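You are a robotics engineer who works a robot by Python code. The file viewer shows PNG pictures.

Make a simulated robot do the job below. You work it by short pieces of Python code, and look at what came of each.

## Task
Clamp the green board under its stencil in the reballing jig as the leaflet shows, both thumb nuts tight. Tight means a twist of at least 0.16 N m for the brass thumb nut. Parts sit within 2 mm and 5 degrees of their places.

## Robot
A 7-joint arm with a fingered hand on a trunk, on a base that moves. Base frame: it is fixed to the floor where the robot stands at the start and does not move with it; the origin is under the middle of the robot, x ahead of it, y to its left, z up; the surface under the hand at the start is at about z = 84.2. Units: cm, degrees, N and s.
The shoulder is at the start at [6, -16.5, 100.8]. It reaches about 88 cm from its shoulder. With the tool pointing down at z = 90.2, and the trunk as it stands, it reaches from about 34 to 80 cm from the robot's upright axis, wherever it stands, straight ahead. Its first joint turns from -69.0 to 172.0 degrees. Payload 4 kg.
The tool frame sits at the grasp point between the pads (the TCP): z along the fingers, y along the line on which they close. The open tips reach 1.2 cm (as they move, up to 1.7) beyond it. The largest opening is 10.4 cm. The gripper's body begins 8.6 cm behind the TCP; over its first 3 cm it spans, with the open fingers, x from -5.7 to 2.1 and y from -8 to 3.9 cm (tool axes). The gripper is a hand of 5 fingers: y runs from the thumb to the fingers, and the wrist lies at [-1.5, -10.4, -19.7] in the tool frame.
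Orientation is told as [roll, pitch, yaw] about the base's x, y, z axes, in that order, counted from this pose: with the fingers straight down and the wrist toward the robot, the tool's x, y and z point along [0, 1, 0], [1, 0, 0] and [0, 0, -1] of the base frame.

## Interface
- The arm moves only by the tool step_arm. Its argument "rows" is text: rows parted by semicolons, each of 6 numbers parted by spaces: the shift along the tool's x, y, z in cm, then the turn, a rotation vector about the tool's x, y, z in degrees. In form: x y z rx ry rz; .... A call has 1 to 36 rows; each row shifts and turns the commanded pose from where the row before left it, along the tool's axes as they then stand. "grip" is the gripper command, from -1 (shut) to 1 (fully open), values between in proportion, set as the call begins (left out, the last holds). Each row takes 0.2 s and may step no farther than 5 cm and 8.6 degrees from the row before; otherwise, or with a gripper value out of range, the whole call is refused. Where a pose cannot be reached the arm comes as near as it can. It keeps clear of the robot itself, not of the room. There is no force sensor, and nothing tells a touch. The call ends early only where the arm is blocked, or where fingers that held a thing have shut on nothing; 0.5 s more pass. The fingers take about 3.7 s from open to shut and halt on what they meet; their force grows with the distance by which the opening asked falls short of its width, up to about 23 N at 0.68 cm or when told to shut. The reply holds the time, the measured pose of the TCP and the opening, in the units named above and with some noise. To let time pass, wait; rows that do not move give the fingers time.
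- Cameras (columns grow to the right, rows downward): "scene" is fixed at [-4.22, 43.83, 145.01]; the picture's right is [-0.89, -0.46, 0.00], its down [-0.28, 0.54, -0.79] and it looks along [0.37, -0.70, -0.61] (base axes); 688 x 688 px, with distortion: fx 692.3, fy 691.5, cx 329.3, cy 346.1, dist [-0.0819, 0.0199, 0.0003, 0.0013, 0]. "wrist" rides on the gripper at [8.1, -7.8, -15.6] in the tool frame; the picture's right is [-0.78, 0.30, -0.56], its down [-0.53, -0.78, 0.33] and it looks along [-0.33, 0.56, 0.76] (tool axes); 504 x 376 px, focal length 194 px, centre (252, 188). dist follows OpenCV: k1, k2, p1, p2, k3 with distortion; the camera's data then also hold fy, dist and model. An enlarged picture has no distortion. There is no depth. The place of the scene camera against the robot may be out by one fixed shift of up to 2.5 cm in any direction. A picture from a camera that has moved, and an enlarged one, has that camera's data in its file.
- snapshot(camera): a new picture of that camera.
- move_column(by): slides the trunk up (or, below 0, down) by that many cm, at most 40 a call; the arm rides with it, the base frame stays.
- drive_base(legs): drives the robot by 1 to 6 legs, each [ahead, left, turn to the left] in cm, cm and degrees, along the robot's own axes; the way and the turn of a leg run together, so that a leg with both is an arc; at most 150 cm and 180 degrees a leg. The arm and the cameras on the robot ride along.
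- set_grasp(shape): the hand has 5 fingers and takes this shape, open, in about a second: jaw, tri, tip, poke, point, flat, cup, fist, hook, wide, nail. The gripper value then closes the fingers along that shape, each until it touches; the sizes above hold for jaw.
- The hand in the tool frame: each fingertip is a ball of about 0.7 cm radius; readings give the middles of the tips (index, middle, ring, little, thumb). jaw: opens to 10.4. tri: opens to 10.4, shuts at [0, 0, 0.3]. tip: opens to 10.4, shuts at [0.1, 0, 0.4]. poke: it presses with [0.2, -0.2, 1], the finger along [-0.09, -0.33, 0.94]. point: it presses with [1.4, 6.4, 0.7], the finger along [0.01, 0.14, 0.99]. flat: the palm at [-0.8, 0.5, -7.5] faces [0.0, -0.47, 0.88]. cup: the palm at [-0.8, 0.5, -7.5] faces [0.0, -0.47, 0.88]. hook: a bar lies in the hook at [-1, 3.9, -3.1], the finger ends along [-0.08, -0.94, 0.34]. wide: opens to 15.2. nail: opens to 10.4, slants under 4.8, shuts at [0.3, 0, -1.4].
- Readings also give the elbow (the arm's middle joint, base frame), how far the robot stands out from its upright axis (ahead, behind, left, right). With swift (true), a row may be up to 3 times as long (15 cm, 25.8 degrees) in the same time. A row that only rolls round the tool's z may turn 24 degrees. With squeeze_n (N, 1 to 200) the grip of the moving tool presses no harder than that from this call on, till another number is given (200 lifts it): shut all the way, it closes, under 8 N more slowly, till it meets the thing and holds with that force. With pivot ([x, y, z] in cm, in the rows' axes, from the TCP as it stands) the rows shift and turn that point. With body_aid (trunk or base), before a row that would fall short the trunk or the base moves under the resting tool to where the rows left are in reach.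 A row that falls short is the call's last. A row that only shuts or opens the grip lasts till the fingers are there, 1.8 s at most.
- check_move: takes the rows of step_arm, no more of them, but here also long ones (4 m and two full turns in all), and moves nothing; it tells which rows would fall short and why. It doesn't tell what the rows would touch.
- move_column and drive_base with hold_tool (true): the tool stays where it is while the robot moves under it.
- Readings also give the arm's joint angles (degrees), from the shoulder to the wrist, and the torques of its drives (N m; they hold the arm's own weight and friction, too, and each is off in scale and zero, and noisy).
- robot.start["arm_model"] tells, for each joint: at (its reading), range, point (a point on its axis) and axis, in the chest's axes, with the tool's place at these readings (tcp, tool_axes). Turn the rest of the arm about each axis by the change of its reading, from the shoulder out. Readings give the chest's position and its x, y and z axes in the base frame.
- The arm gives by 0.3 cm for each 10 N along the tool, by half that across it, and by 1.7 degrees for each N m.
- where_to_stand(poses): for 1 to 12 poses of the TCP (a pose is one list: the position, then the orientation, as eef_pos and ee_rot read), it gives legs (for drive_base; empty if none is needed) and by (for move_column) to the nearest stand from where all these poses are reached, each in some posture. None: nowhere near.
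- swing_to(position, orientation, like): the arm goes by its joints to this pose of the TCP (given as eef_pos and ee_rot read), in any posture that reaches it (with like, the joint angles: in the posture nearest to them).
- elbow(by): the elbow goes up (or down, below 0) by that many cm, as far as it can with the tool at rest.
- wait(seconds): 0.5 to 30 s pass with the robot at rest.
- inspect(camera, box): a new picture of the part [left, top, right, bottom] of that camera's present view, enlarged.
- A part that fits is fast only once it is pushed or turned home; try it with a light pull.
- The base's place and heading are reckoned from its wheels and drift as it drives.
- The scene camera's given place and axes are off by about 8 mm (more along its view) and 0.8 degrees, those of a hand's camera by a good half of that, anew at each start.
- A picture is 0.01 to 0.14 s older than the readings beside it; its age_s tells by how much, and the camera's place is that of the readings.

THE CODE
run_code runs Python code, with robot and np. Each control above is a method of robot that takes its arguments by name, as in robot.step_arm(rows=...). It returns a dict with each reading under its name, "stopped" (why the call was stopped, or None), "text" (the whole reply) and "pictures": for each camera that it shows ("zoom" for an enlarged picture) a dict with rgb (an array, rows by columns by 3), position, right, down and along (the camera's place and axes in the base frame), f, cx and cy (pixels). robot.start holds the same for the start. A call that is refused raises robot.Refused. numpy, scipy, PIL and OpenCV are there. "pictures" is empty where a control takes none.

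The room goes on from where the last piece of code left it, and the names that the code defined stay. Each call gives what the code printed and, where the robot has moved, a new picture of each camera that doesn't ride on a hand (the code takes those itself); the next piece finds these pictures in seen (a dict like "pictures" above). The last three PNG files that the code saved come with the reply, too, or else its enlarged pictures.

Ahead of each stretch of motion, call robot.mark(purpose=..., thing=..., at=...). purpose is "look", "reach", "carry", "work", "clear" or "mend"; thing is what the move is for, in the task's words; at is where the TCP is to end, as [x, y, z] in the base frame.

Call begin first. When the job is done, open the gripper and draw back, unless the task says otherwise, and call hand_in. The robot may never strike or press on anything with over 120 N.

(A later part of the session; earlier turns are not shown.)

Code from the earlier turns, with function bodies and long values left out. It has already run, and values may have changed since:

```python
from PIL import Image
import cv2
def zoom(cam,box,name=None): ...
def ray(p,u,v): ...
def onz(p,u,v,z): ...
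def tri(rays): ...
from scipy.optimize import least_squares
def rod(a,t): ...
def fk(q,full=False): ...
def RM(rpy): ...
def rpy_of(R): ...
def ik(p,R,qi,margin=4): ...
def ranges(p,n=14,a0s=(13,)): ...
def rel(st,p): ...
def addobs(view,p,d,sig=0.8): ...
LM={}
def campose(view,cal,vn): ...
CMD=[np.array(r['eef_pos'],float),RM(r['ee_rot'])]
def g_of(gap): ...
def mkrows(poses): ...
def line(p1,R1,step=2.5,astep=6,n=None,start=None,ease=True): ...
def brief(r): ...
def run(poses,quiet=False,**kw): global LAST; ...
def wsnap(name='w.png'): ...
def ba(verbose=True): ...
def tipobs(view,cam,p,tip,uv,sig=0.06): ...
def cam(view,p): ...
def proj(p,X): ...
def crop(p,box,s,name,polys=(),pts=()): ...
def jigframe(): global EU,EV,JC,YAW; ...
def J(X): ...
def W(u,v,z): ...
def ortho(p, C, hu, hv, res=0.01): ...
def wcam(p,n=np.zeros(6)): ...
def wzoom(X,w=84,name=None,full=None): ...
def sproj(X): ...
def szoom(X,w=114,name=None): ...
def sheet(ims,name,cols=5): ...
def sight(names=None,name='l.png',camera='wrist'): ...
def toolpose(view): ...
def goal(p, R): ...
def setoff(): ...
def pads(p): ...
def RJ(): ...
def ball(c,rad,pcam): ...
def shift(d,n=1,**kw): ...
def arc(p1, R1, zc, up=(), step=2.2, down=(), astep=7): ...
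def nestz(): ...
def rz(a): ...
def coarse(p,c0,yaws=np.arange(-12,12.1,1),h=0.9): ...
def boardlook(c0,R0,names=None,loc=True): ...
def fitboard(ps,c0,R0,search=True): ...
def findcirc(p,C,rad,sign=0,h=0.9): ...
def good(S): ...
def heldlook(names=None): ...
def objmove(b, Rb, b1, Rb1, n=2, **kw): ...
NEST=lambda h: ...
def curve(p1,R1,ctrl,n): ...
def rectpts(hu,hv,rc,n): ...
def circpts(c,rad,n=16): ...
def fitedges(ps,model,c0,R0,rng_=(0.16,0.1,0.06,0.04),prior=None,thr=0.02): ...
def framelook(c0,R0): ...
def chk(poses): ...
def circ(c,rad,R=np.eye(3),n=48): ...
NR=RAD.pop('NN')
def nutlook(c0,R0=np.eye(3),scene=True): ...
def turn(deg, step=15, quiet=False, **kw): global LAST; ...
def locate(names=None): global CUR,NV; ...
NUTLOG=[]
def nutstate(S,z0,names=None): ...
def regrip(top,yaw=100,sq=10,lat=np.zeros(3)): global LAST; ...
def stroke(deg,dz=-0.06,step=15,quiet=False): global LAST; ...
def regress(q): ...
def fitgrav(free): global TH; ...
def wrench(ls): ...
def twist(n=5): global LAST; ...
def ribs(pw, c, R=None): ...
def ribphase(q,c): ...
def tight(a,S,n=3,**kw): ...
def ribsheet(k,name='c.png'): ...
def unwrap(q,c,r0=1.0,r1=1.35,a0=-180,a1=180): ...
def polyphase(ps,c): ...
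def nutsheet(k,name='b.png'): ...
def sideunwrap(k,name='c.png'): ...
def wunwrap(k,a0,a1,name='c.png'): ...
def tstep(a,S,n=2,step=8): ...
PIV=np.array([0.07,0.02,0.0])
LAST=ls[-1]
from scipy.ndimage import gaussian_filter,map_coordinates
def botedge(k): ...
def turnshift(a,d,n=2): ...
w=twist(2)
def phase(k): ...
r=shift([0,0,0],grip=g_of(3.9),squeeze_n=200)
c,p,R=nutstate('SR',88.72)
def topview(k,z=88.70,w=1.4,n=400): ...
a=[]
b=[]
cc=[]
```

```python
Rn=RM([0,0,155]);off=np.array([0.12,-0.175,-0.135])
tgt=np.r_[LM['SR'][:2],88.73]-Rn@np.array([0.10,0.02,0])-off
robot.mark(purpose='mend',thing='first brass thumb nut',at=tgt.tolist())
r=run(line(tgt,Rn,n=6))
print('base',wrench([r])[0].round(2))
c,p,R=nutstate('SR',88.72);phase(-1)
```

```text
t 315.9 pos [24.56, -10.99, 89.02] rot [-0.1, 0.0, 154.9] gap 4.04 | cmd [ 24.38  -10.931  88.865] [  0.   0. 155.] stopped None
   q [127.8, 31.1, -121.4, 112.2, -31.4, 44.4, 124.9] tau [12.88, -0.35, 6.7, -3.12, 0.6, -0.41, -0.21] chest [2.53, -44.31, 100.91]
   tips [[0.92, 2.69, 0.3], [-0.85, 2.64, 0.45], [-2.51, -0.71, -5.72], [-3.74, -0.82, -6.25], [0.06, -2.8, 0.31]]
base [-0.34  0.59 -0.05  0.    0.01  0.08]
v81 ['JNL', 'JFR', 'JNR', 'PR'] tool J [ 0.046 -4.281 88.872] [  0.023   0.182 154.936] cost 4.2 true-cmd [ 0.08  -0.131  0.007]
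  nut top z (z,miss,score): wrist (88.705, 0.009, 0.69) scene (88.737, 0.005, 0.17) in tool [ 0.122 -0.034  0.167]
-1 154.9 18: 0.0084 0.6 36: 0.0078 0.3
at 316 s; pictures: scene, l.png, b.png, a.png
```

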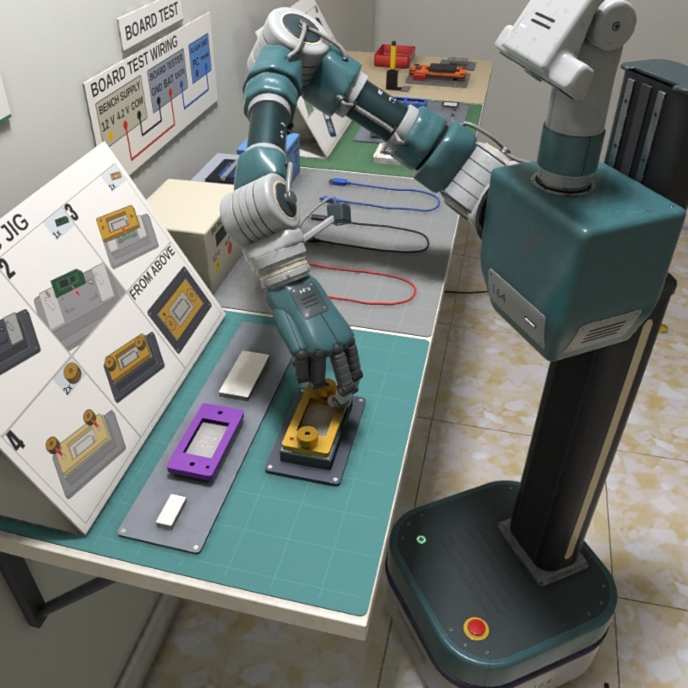

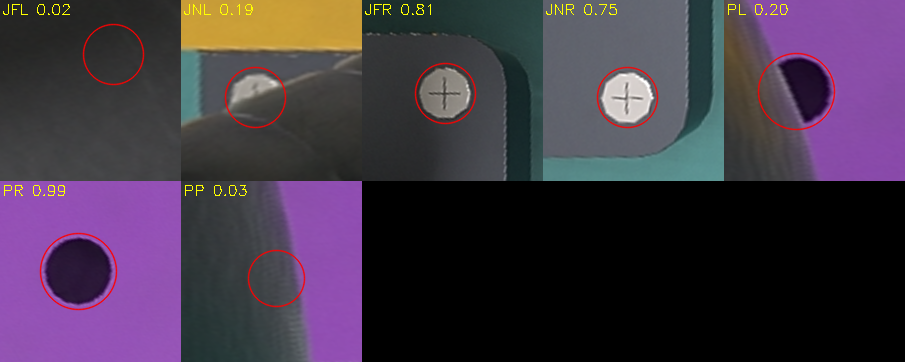

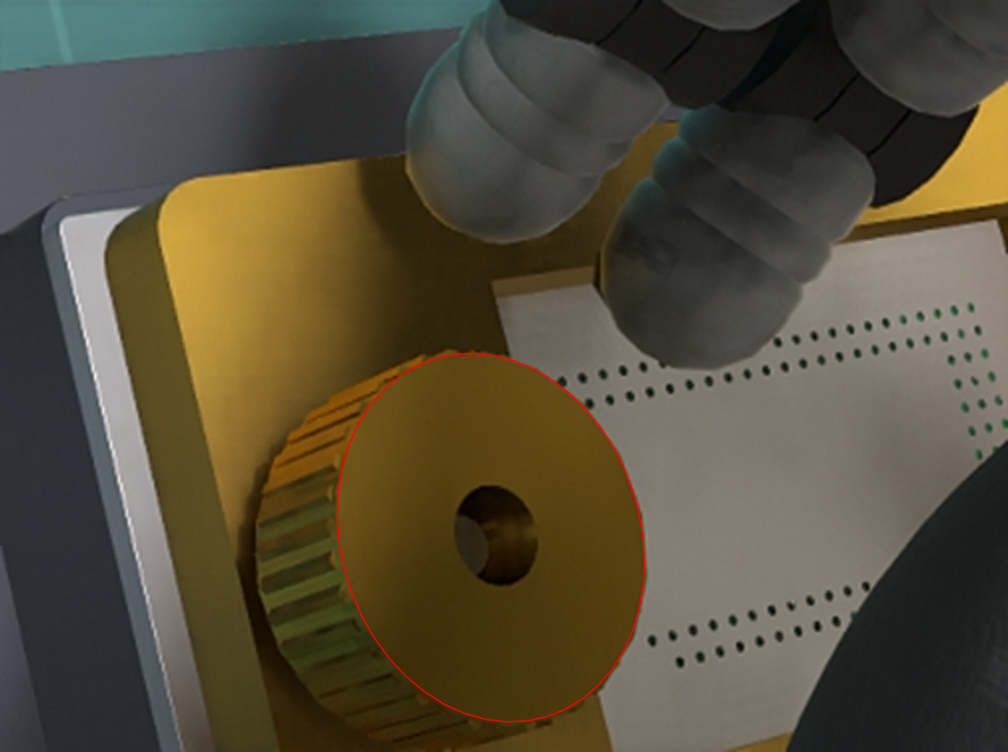

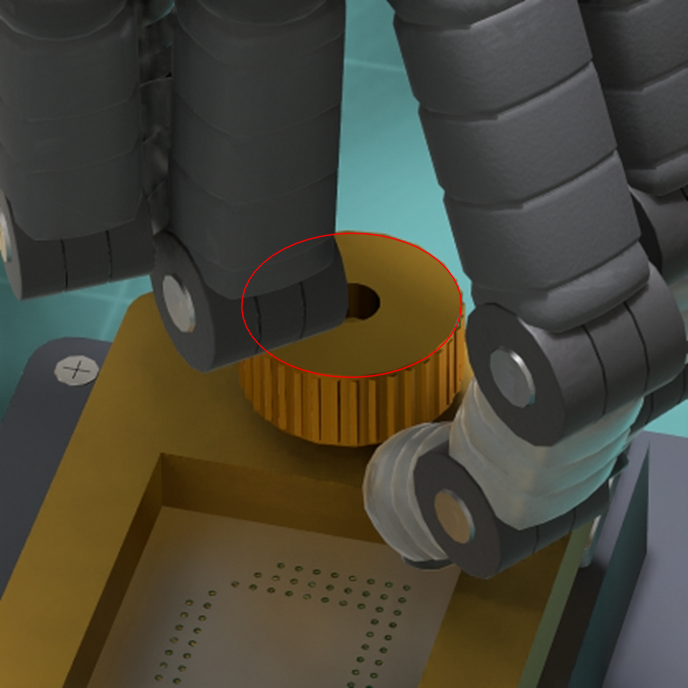

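```python
robot.mark(purpose='work',thing='first brass thumb nut',at=(CMD[0]+[0,0,-.1]).tolist())
d=CMD[1]@np.array([0.02,-0.04,0.10])
r=run(line(CMD[0]+d,CMD[1],n=1)*5,grip=-1,squeeze_n=15)
print('base',wrench([r])[0].round(2))
c,p,R=nutstate('SR',88.72);phase(-1)
if r['finger_gap']<1.8:
    t=tstep(20,'SR',n=1,step=10);phase(-1)
```

```text
t 317.5 pos [24.49, -11.18, 88.7] rot [0.0, 0.0, 154.8] gap 1.71 | cmd [ 24.408 -10.966  88.765] [  0.   0. 155.] stopped None
   q [127.7, 31.1, -121.6, 112.3, -31.5, 44.2, 124.9] tau [13.64, 0.09, 6.81, -3.83, 0.54, -0.45, -0.19] chest [2.53, -44.32, 100.91]
   tips [[0.91, 1.45, 0.44], [-0.89, 1.33, 0.41], [-2.49, -0.71, -5.91], [-3.63, -0.85, -6.5], [0.08, -1.66, 0.24]]
base [ 0.5  -0.57  1.72  0.    0.01  0.03]
v82 ['JFR', 'JNR', 'PR'] tool J [ 0.034 -4.361 88.64 ] [  0.049   0.191 154.862] cost 1.8 true-cmd [ 0.06  -0.177 -0.125]
  nut top z (z,miss,score): wrist (88.679, 0.007, 0.63) scene (88.72, 0.0, 0.35) in tool [ 0.053  0.007 -0.039]
-1 154.9 18: 0.0102 1.3 36: 0.0074 0.2
wrench [ 4.58 -0.16  1.93 -0.    0.   -0.1 ] +- 0.046 [-0.13, -0.08] gap 1.67
v83 ['JNL', 'JFR', 'JNR', 'PR'] tool J [ 0.022 -4.409 88.587] [  0.062   0.094 135.196] cost 4.4 true-cmd [ 0.044 -0.207 -0.178]
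  nut top z (z,miss,score): wrist (88.681, 0.007, 0.87) scene (88.846, 0.357, 0.03) in tool [ 0.017  0.023 -0.094]
   twist about the nut -0.103 F tool [-3.1 -3.4 -1.9] tips [0.91, 1.37, 0.32] [-0.91, 1.45, 0.3] [-0.35, -1.42, 0.25]
-1 135.2 18: 0.0103 0.5 36: 0.0074 9.4
at 319 s; pictures: scene, l.png, b.png, a.png
```

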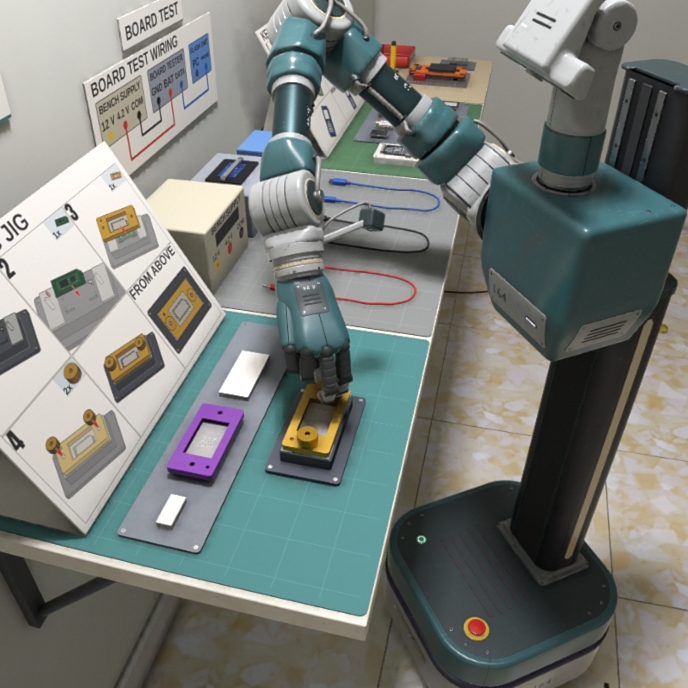

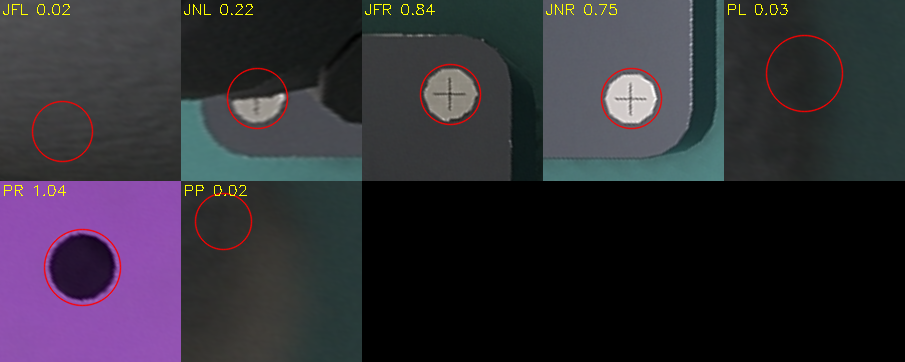

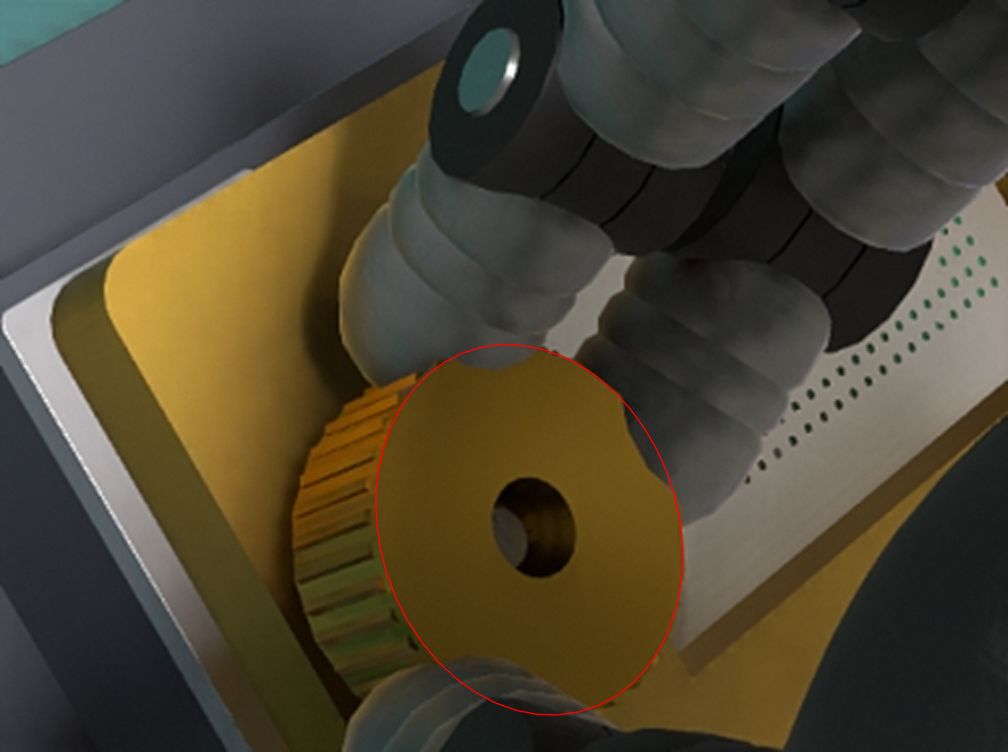

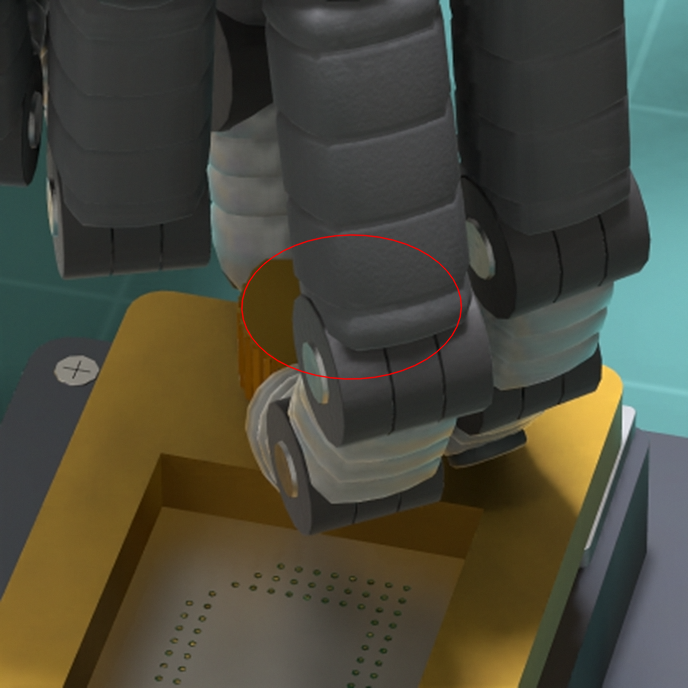

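```python
r=turnshift(14,[0,0,-0.10])
w=twist(1);c,p,R=nutstate('SR',88.72);print('F tool',R.T@w[:3],LAST['fingertips']);phase(-1)
```

```text
t 320.5 pos [24.55, -11.16, 88.71] rot [-0.1, -0.3, 121.1] gap 1.58 | cmd [ 24.431 -11.002  88.865] [  0.   0. 121.] stopped None
   q [147.6, 23.0, -139.9, 124.7, -31.8, 16.6, 157.2] tau [12.74, 0.1, 6.65, -3.32, 0.83, -1.0, 0.22] chest [2.53, -44.29, 100.95]
   tips [[0.88, 1.47, 0.35], [-0.97, 1.3, 0.27], [-2.51, -0.44, -6.61], [-3.67, -0.58, -7.0], [-0.16, -1.63, 0.17]]
wrench [-4.83  2.24  5.43  0.   -0.   -0.18] +- 0.048 [-0.18, -0.18] gap 1.57
v84 ['JNL', 'JFR', 'JNR', 'PR'] tool J [ 0.171 -4.32  88.712] [  0.001  -0.004 121.161] cost 1.0 true-cmd [ 0.161 -0.068 -0.153]
  nut top z (z,miss,score): wrist (88.703, 0.018, 0.72) scene (88.713, 0.029, 0.14) in tool [ 0.191 -0.023  0.009]
F tool [ 2.975  4.413 -5.427] [[0.88, 1.47, 0.35], [-0.99, 1.26, 0.33], [-2.51, -0.44, -6.61], [-3.67, -0.58, -7.0], [-0.16, -1.63, 0.17]]
-1 121.2 18: 0.0098 0.4 36: 0.0051 10.0
at 321 s; pictures: scene, l.png, b.png, a.png
```

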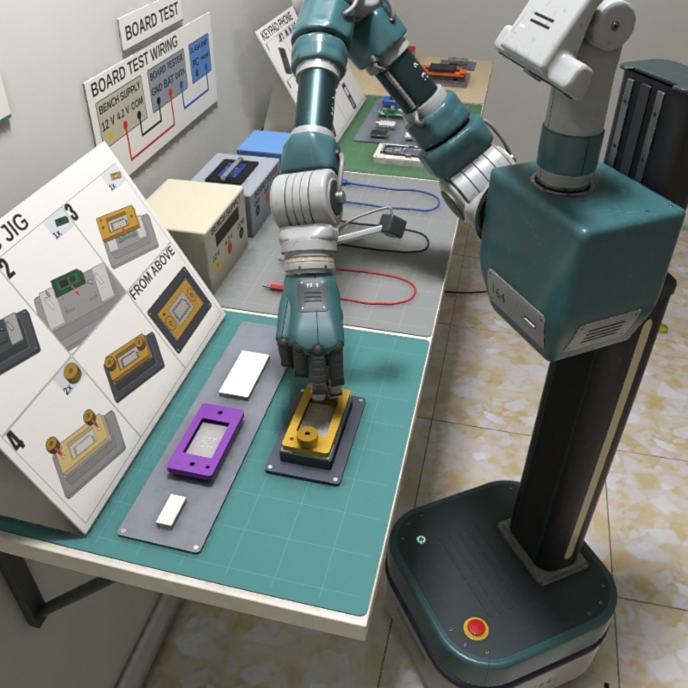

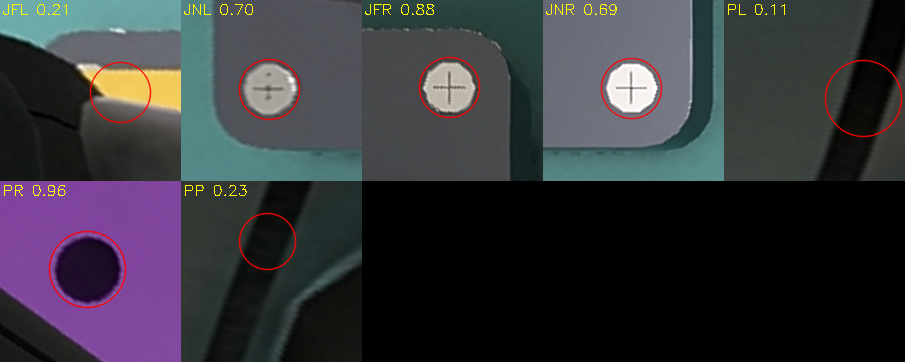

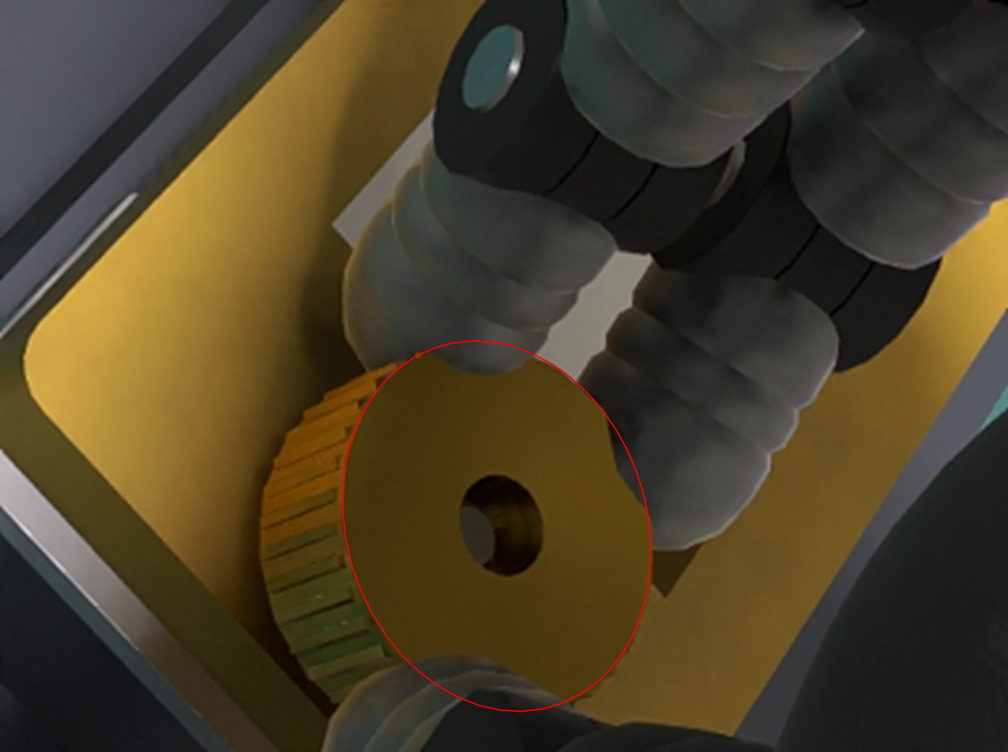

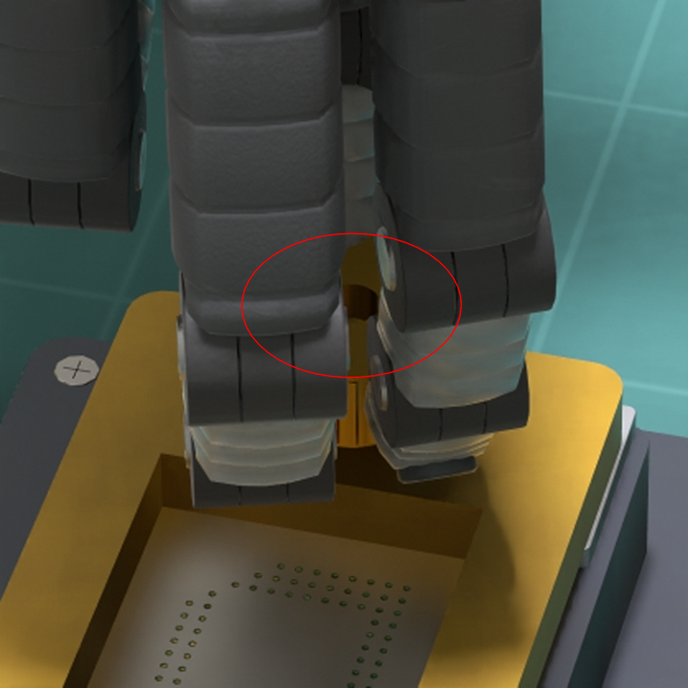

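```python
robot.mark(purpose='clear',thing='first brass thumb nut',at=CMD[0].tolist())
r=shift([0,0,0],grip=g_of(4.5),squeeze_n=200)
print('base',wrench([r])[0].round(2))
c,p,R=nutstate('SR',88.72);phase(-1)
def scenephase(S):
    c0=np.r_[LM[S][:2],88.72];ps=szoom(c0-[0,0,.5],50)
    X,s,_=findcirc(ps,c0,*NR);c=X if np.linalg.norm(X-c0)<.08 else c0
    d=ps['position']-c;a0=np.degrees(np.arctan2(d[1],d[0]))
    an=np.arange(a0-50,a0+50,.25);h=np.linspace(.8,1.25,91)
    X=c+1.205*np.c_[np.cos(np.radians(an)),np.sin(np.radians(an)),0*an][None]-h[:,None,None]*np.array([0,0,1.])
    uv=proj(ps,X.reshape(-1,3)).reshape(len(h),-1,2).astype(np.float32)-.5
    im=cv2.remap(ps['rgb'],uv[...,0],uv[...,1],cv2.INTER_CUBIC).astype(float)
    g=gaussian_filter(np.log(im[...,0]+20),(2,2),order=(1,0));e=h[g.argmin(0)]
    t=np.radians(an);x=(an-an.mean())/40
    A=np.c_[np.cos(18*t),np.sin(18*t),np.cos(36*t),np.sin(36*t),x**0,x,x*x,x**3]
    b=least_squares(lambda b:A@b-e,np.r_[0,0,0,0,1,0,0,0.],loss='soft_l1',f_scale=.01).x
    print(S,c-c0,round(s,2),'18:',round(np.hypot(*b[:2]),4),round(np.degrees(np.arctan2(b[1],b[0]))/18%20,1),'36:',round(np.hypot(*b[2:4]),4),round(np.degrees(np.arctan2(b[3],b[2]))/36%10,1))
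    return ps
ps=scenephase('SL');Image.fromarray(ps['rgb']).save('c.png')
```

```text
t 323.4 pos [24.49, -11.12, 88.92] rot [0.1, -0.2, 120.9] gap 4.47 | cmd [ 24.431 -11.002  88.865] [  0.   0. 121.] stopped None
   q [147.7, 23.1, -139.9, 124.6, -31.6, 16.8, 157.3] tau [10.37, 0.37, 4.59, -4.4, 0.15, -0.64, -0.17] chest [2.51, -44.37, 100.85]
   tips [[0.92, 3.01, 0.35], [-0.93, 2.92, 0.37], [-2.53, -0.67, -5.55], [-3.52, -0.79, -6.18], [0.01, -3.07, 0.32]]
base [-0.09  0.22 -0.46 -0.    0.01  0.02]
v85 ['JNL', 'JFR', 'JNR'] tool J [ 0.155 -4.337 88.812] [ -0.004  -0.014 120.93 ] cost 2.7 true-cmd [ 0.149 -0.089 -0.053]
  nut top z (z,miss,score): wrist (88.708, 0.005, 0.66) scene (88.743, 0.017, 0.16) in tool [ 0.17  -0.012  0.104]
-1 120.9 18: 0.0086 0.9 36: 0.0086 0.1
SL [ 0.012 -0.007  0.   ] 1.05 18: 0.008 8.4 36: 0.0017 8.0
at 323 s; pictures: scene, b.png, a.png, c.png
```

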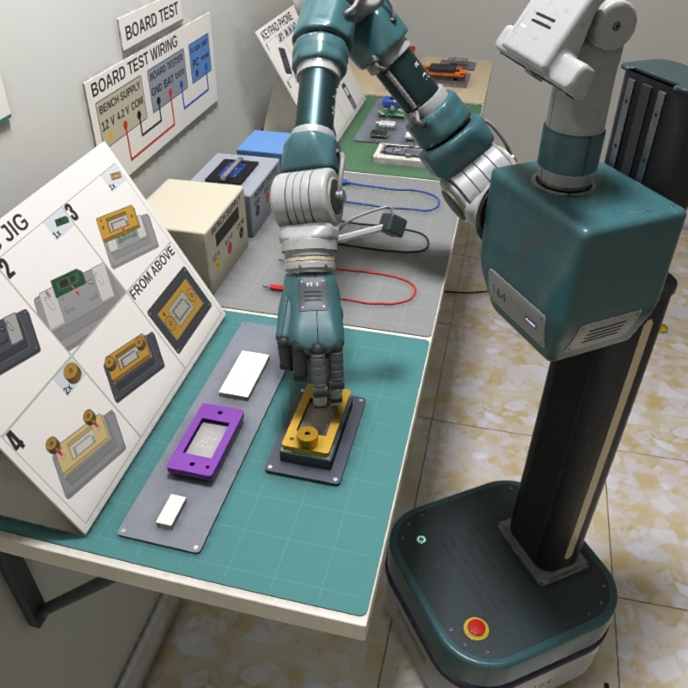

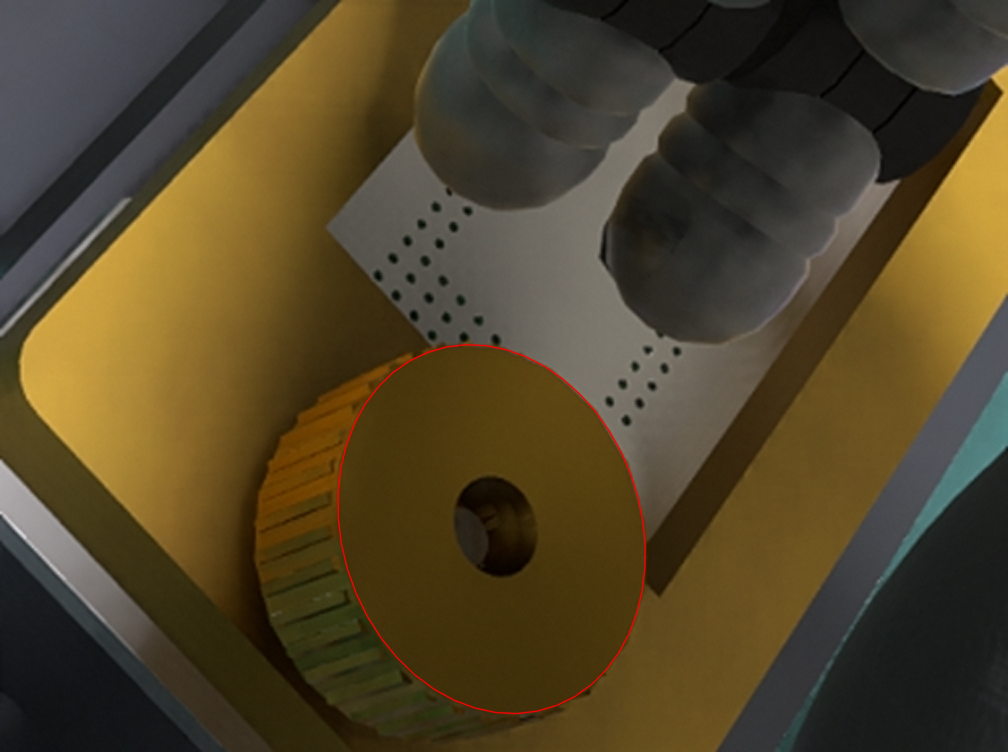

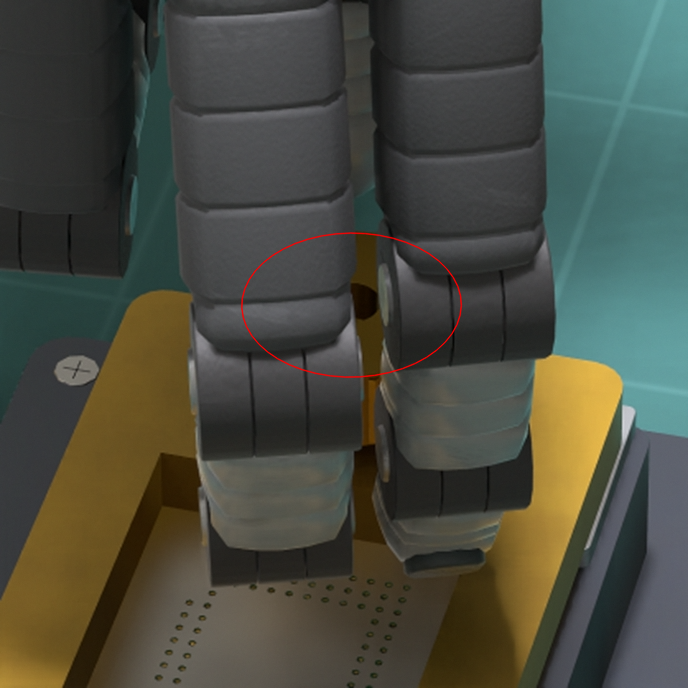

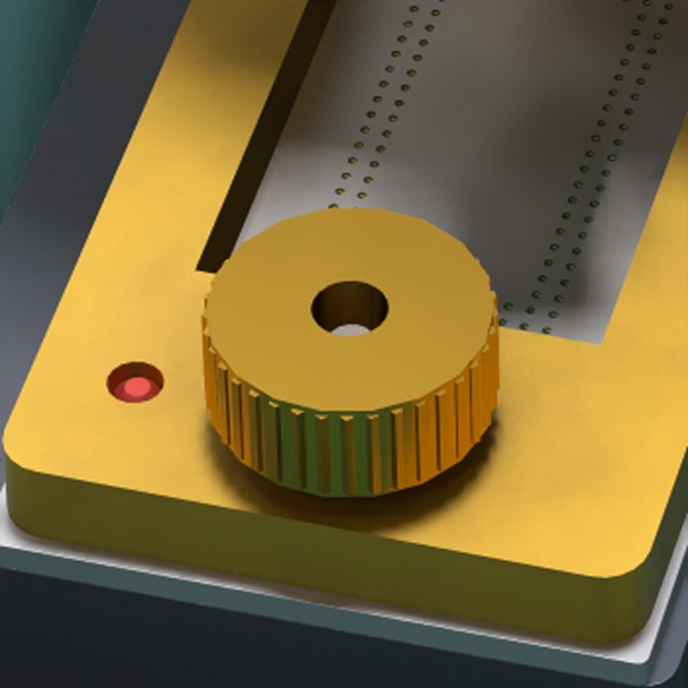

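```python
P=[(CMD[0]+[0,0,z],CMD[1]) for z in (0.6,1.8,3.8,6.5,9.5,12.2,14.1,15.0)]
ck=robot.check_move(rows=mkrows(P));print(ck['text'])
if 'every row' in ck['text']:
    robot.mark(purpose='clear',thing='reballing jig',at=P[-1][0].tolist())
    r=run(P,grip=g_of(6))
    ps=szoom(W(0,0,87.4),115,'a.png')
    scenephase('SL');scenephase('SR')
    z=robot.inspect(camera='scene',box=[0,170,240,530])['pictures']['zoom'];Image.fromarray(z['rgb']).save('b.png')
    q=robot.snapshot(camera='wrist')['pictures']['wrist'];u,v=proj(q,W(0,0,87.4))[0]
    z=robot.inspect(camera='wrist',box=[int(u-70),int(v-52),int(u+70),int(v+52)])['pictures']['zoom'];Image.fromarray(cv2.resize(z['rgb'],None,fx=2,fy=2,interpolation=cv2.INTER_CUBIC)).save('c.png')
```

```text
every row is in reach
fingertips at the last pose, as now bent (base frame): [[22.1, -8.9, 103.5], [23.7, -8.1, 103.5], [27.0, -10.4, 109.5], [28.0, -9.9, 110.1], [26.1, -13.7, 103.6]]
t 325.3 pos [24.32, -11.02, 103.71] rot [0.0, -0.2, 120.9] gap 5.92 | cmd [ 24.431 -11.002 103.865] [  0.   0. 121.] stopped None
   q [157.1, 28.4, -128.7, 111.8, -23.4, 42.4, 158.6] tau [9.95, -0.09, 4.72, -6.17, 0.38, -0.61, -0.11] chest [2.49, -44.39, 100.86]
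   tips [[0.93, 3.72, 0.39], [-0.92, 3.61, 0.43], [-2.53, -0.67, -5.55], [-3.52, -0.79, -6.18], [0.02, -3.75, 0.33]]
SL [ 0.012 -0.007  0.   ] 1.06 18: 0.008 8.5 36: 0.002 8.0
SR [ 0.024 -0.015  0.   ] 0.84 18: 0.0076 0.3 36: 0.002 9.9
at 325 s; pictures: scene, a.png, b.png, c.png
```

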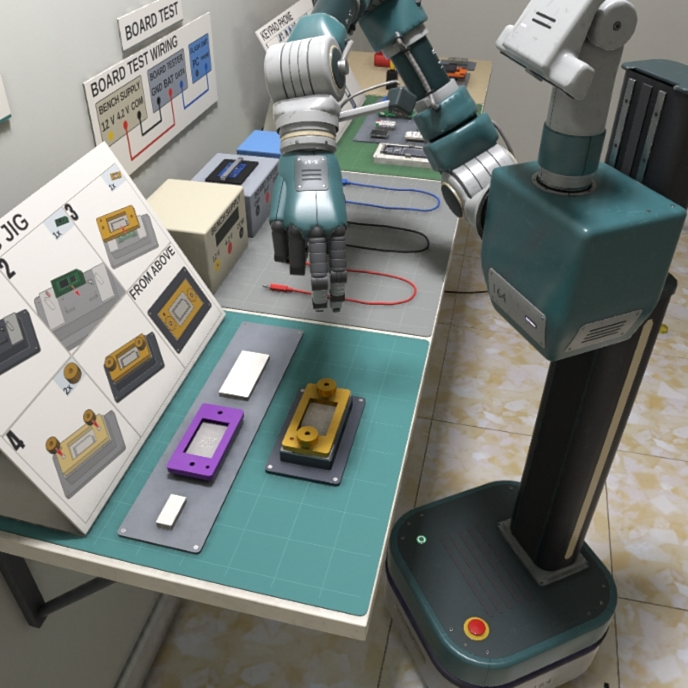

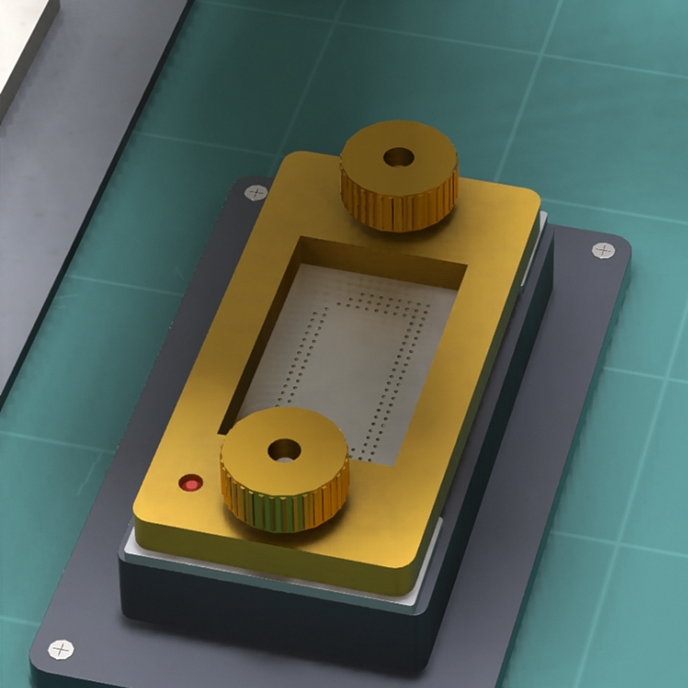

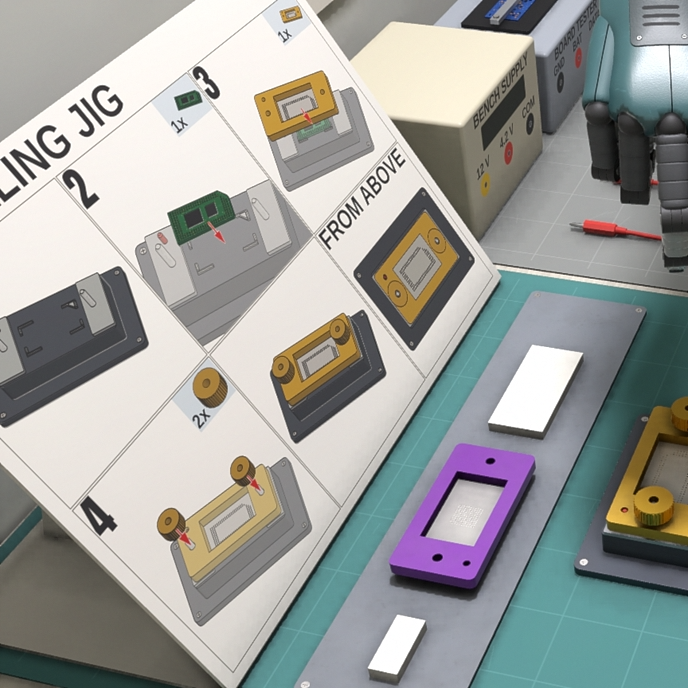

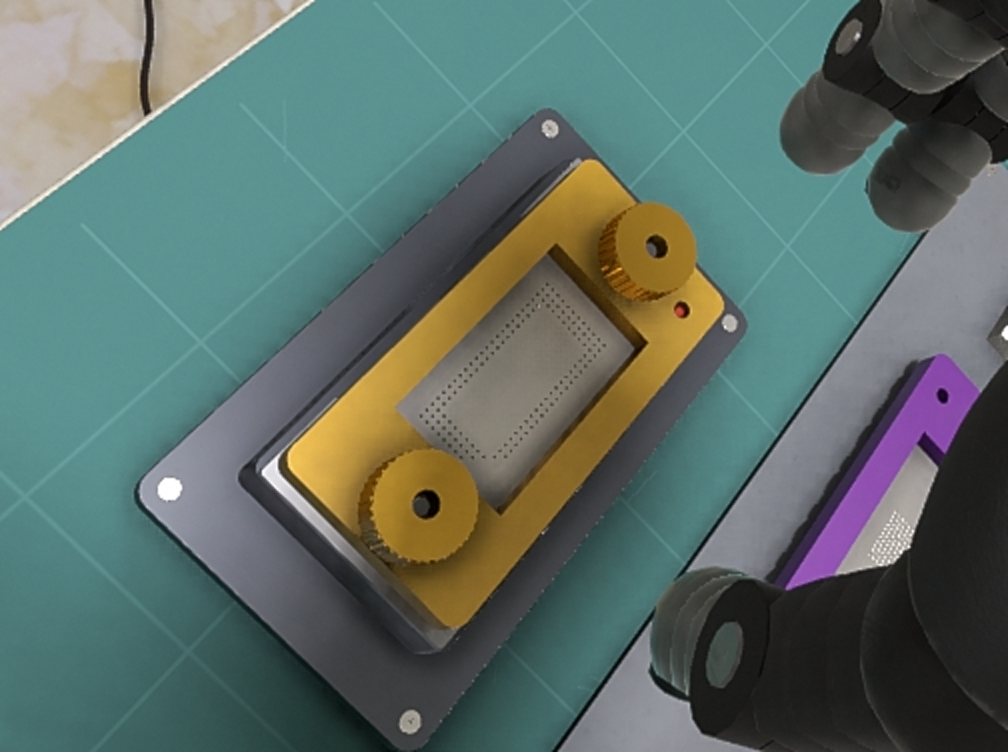

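Request:
hand_in()

```text
Handed in.
```

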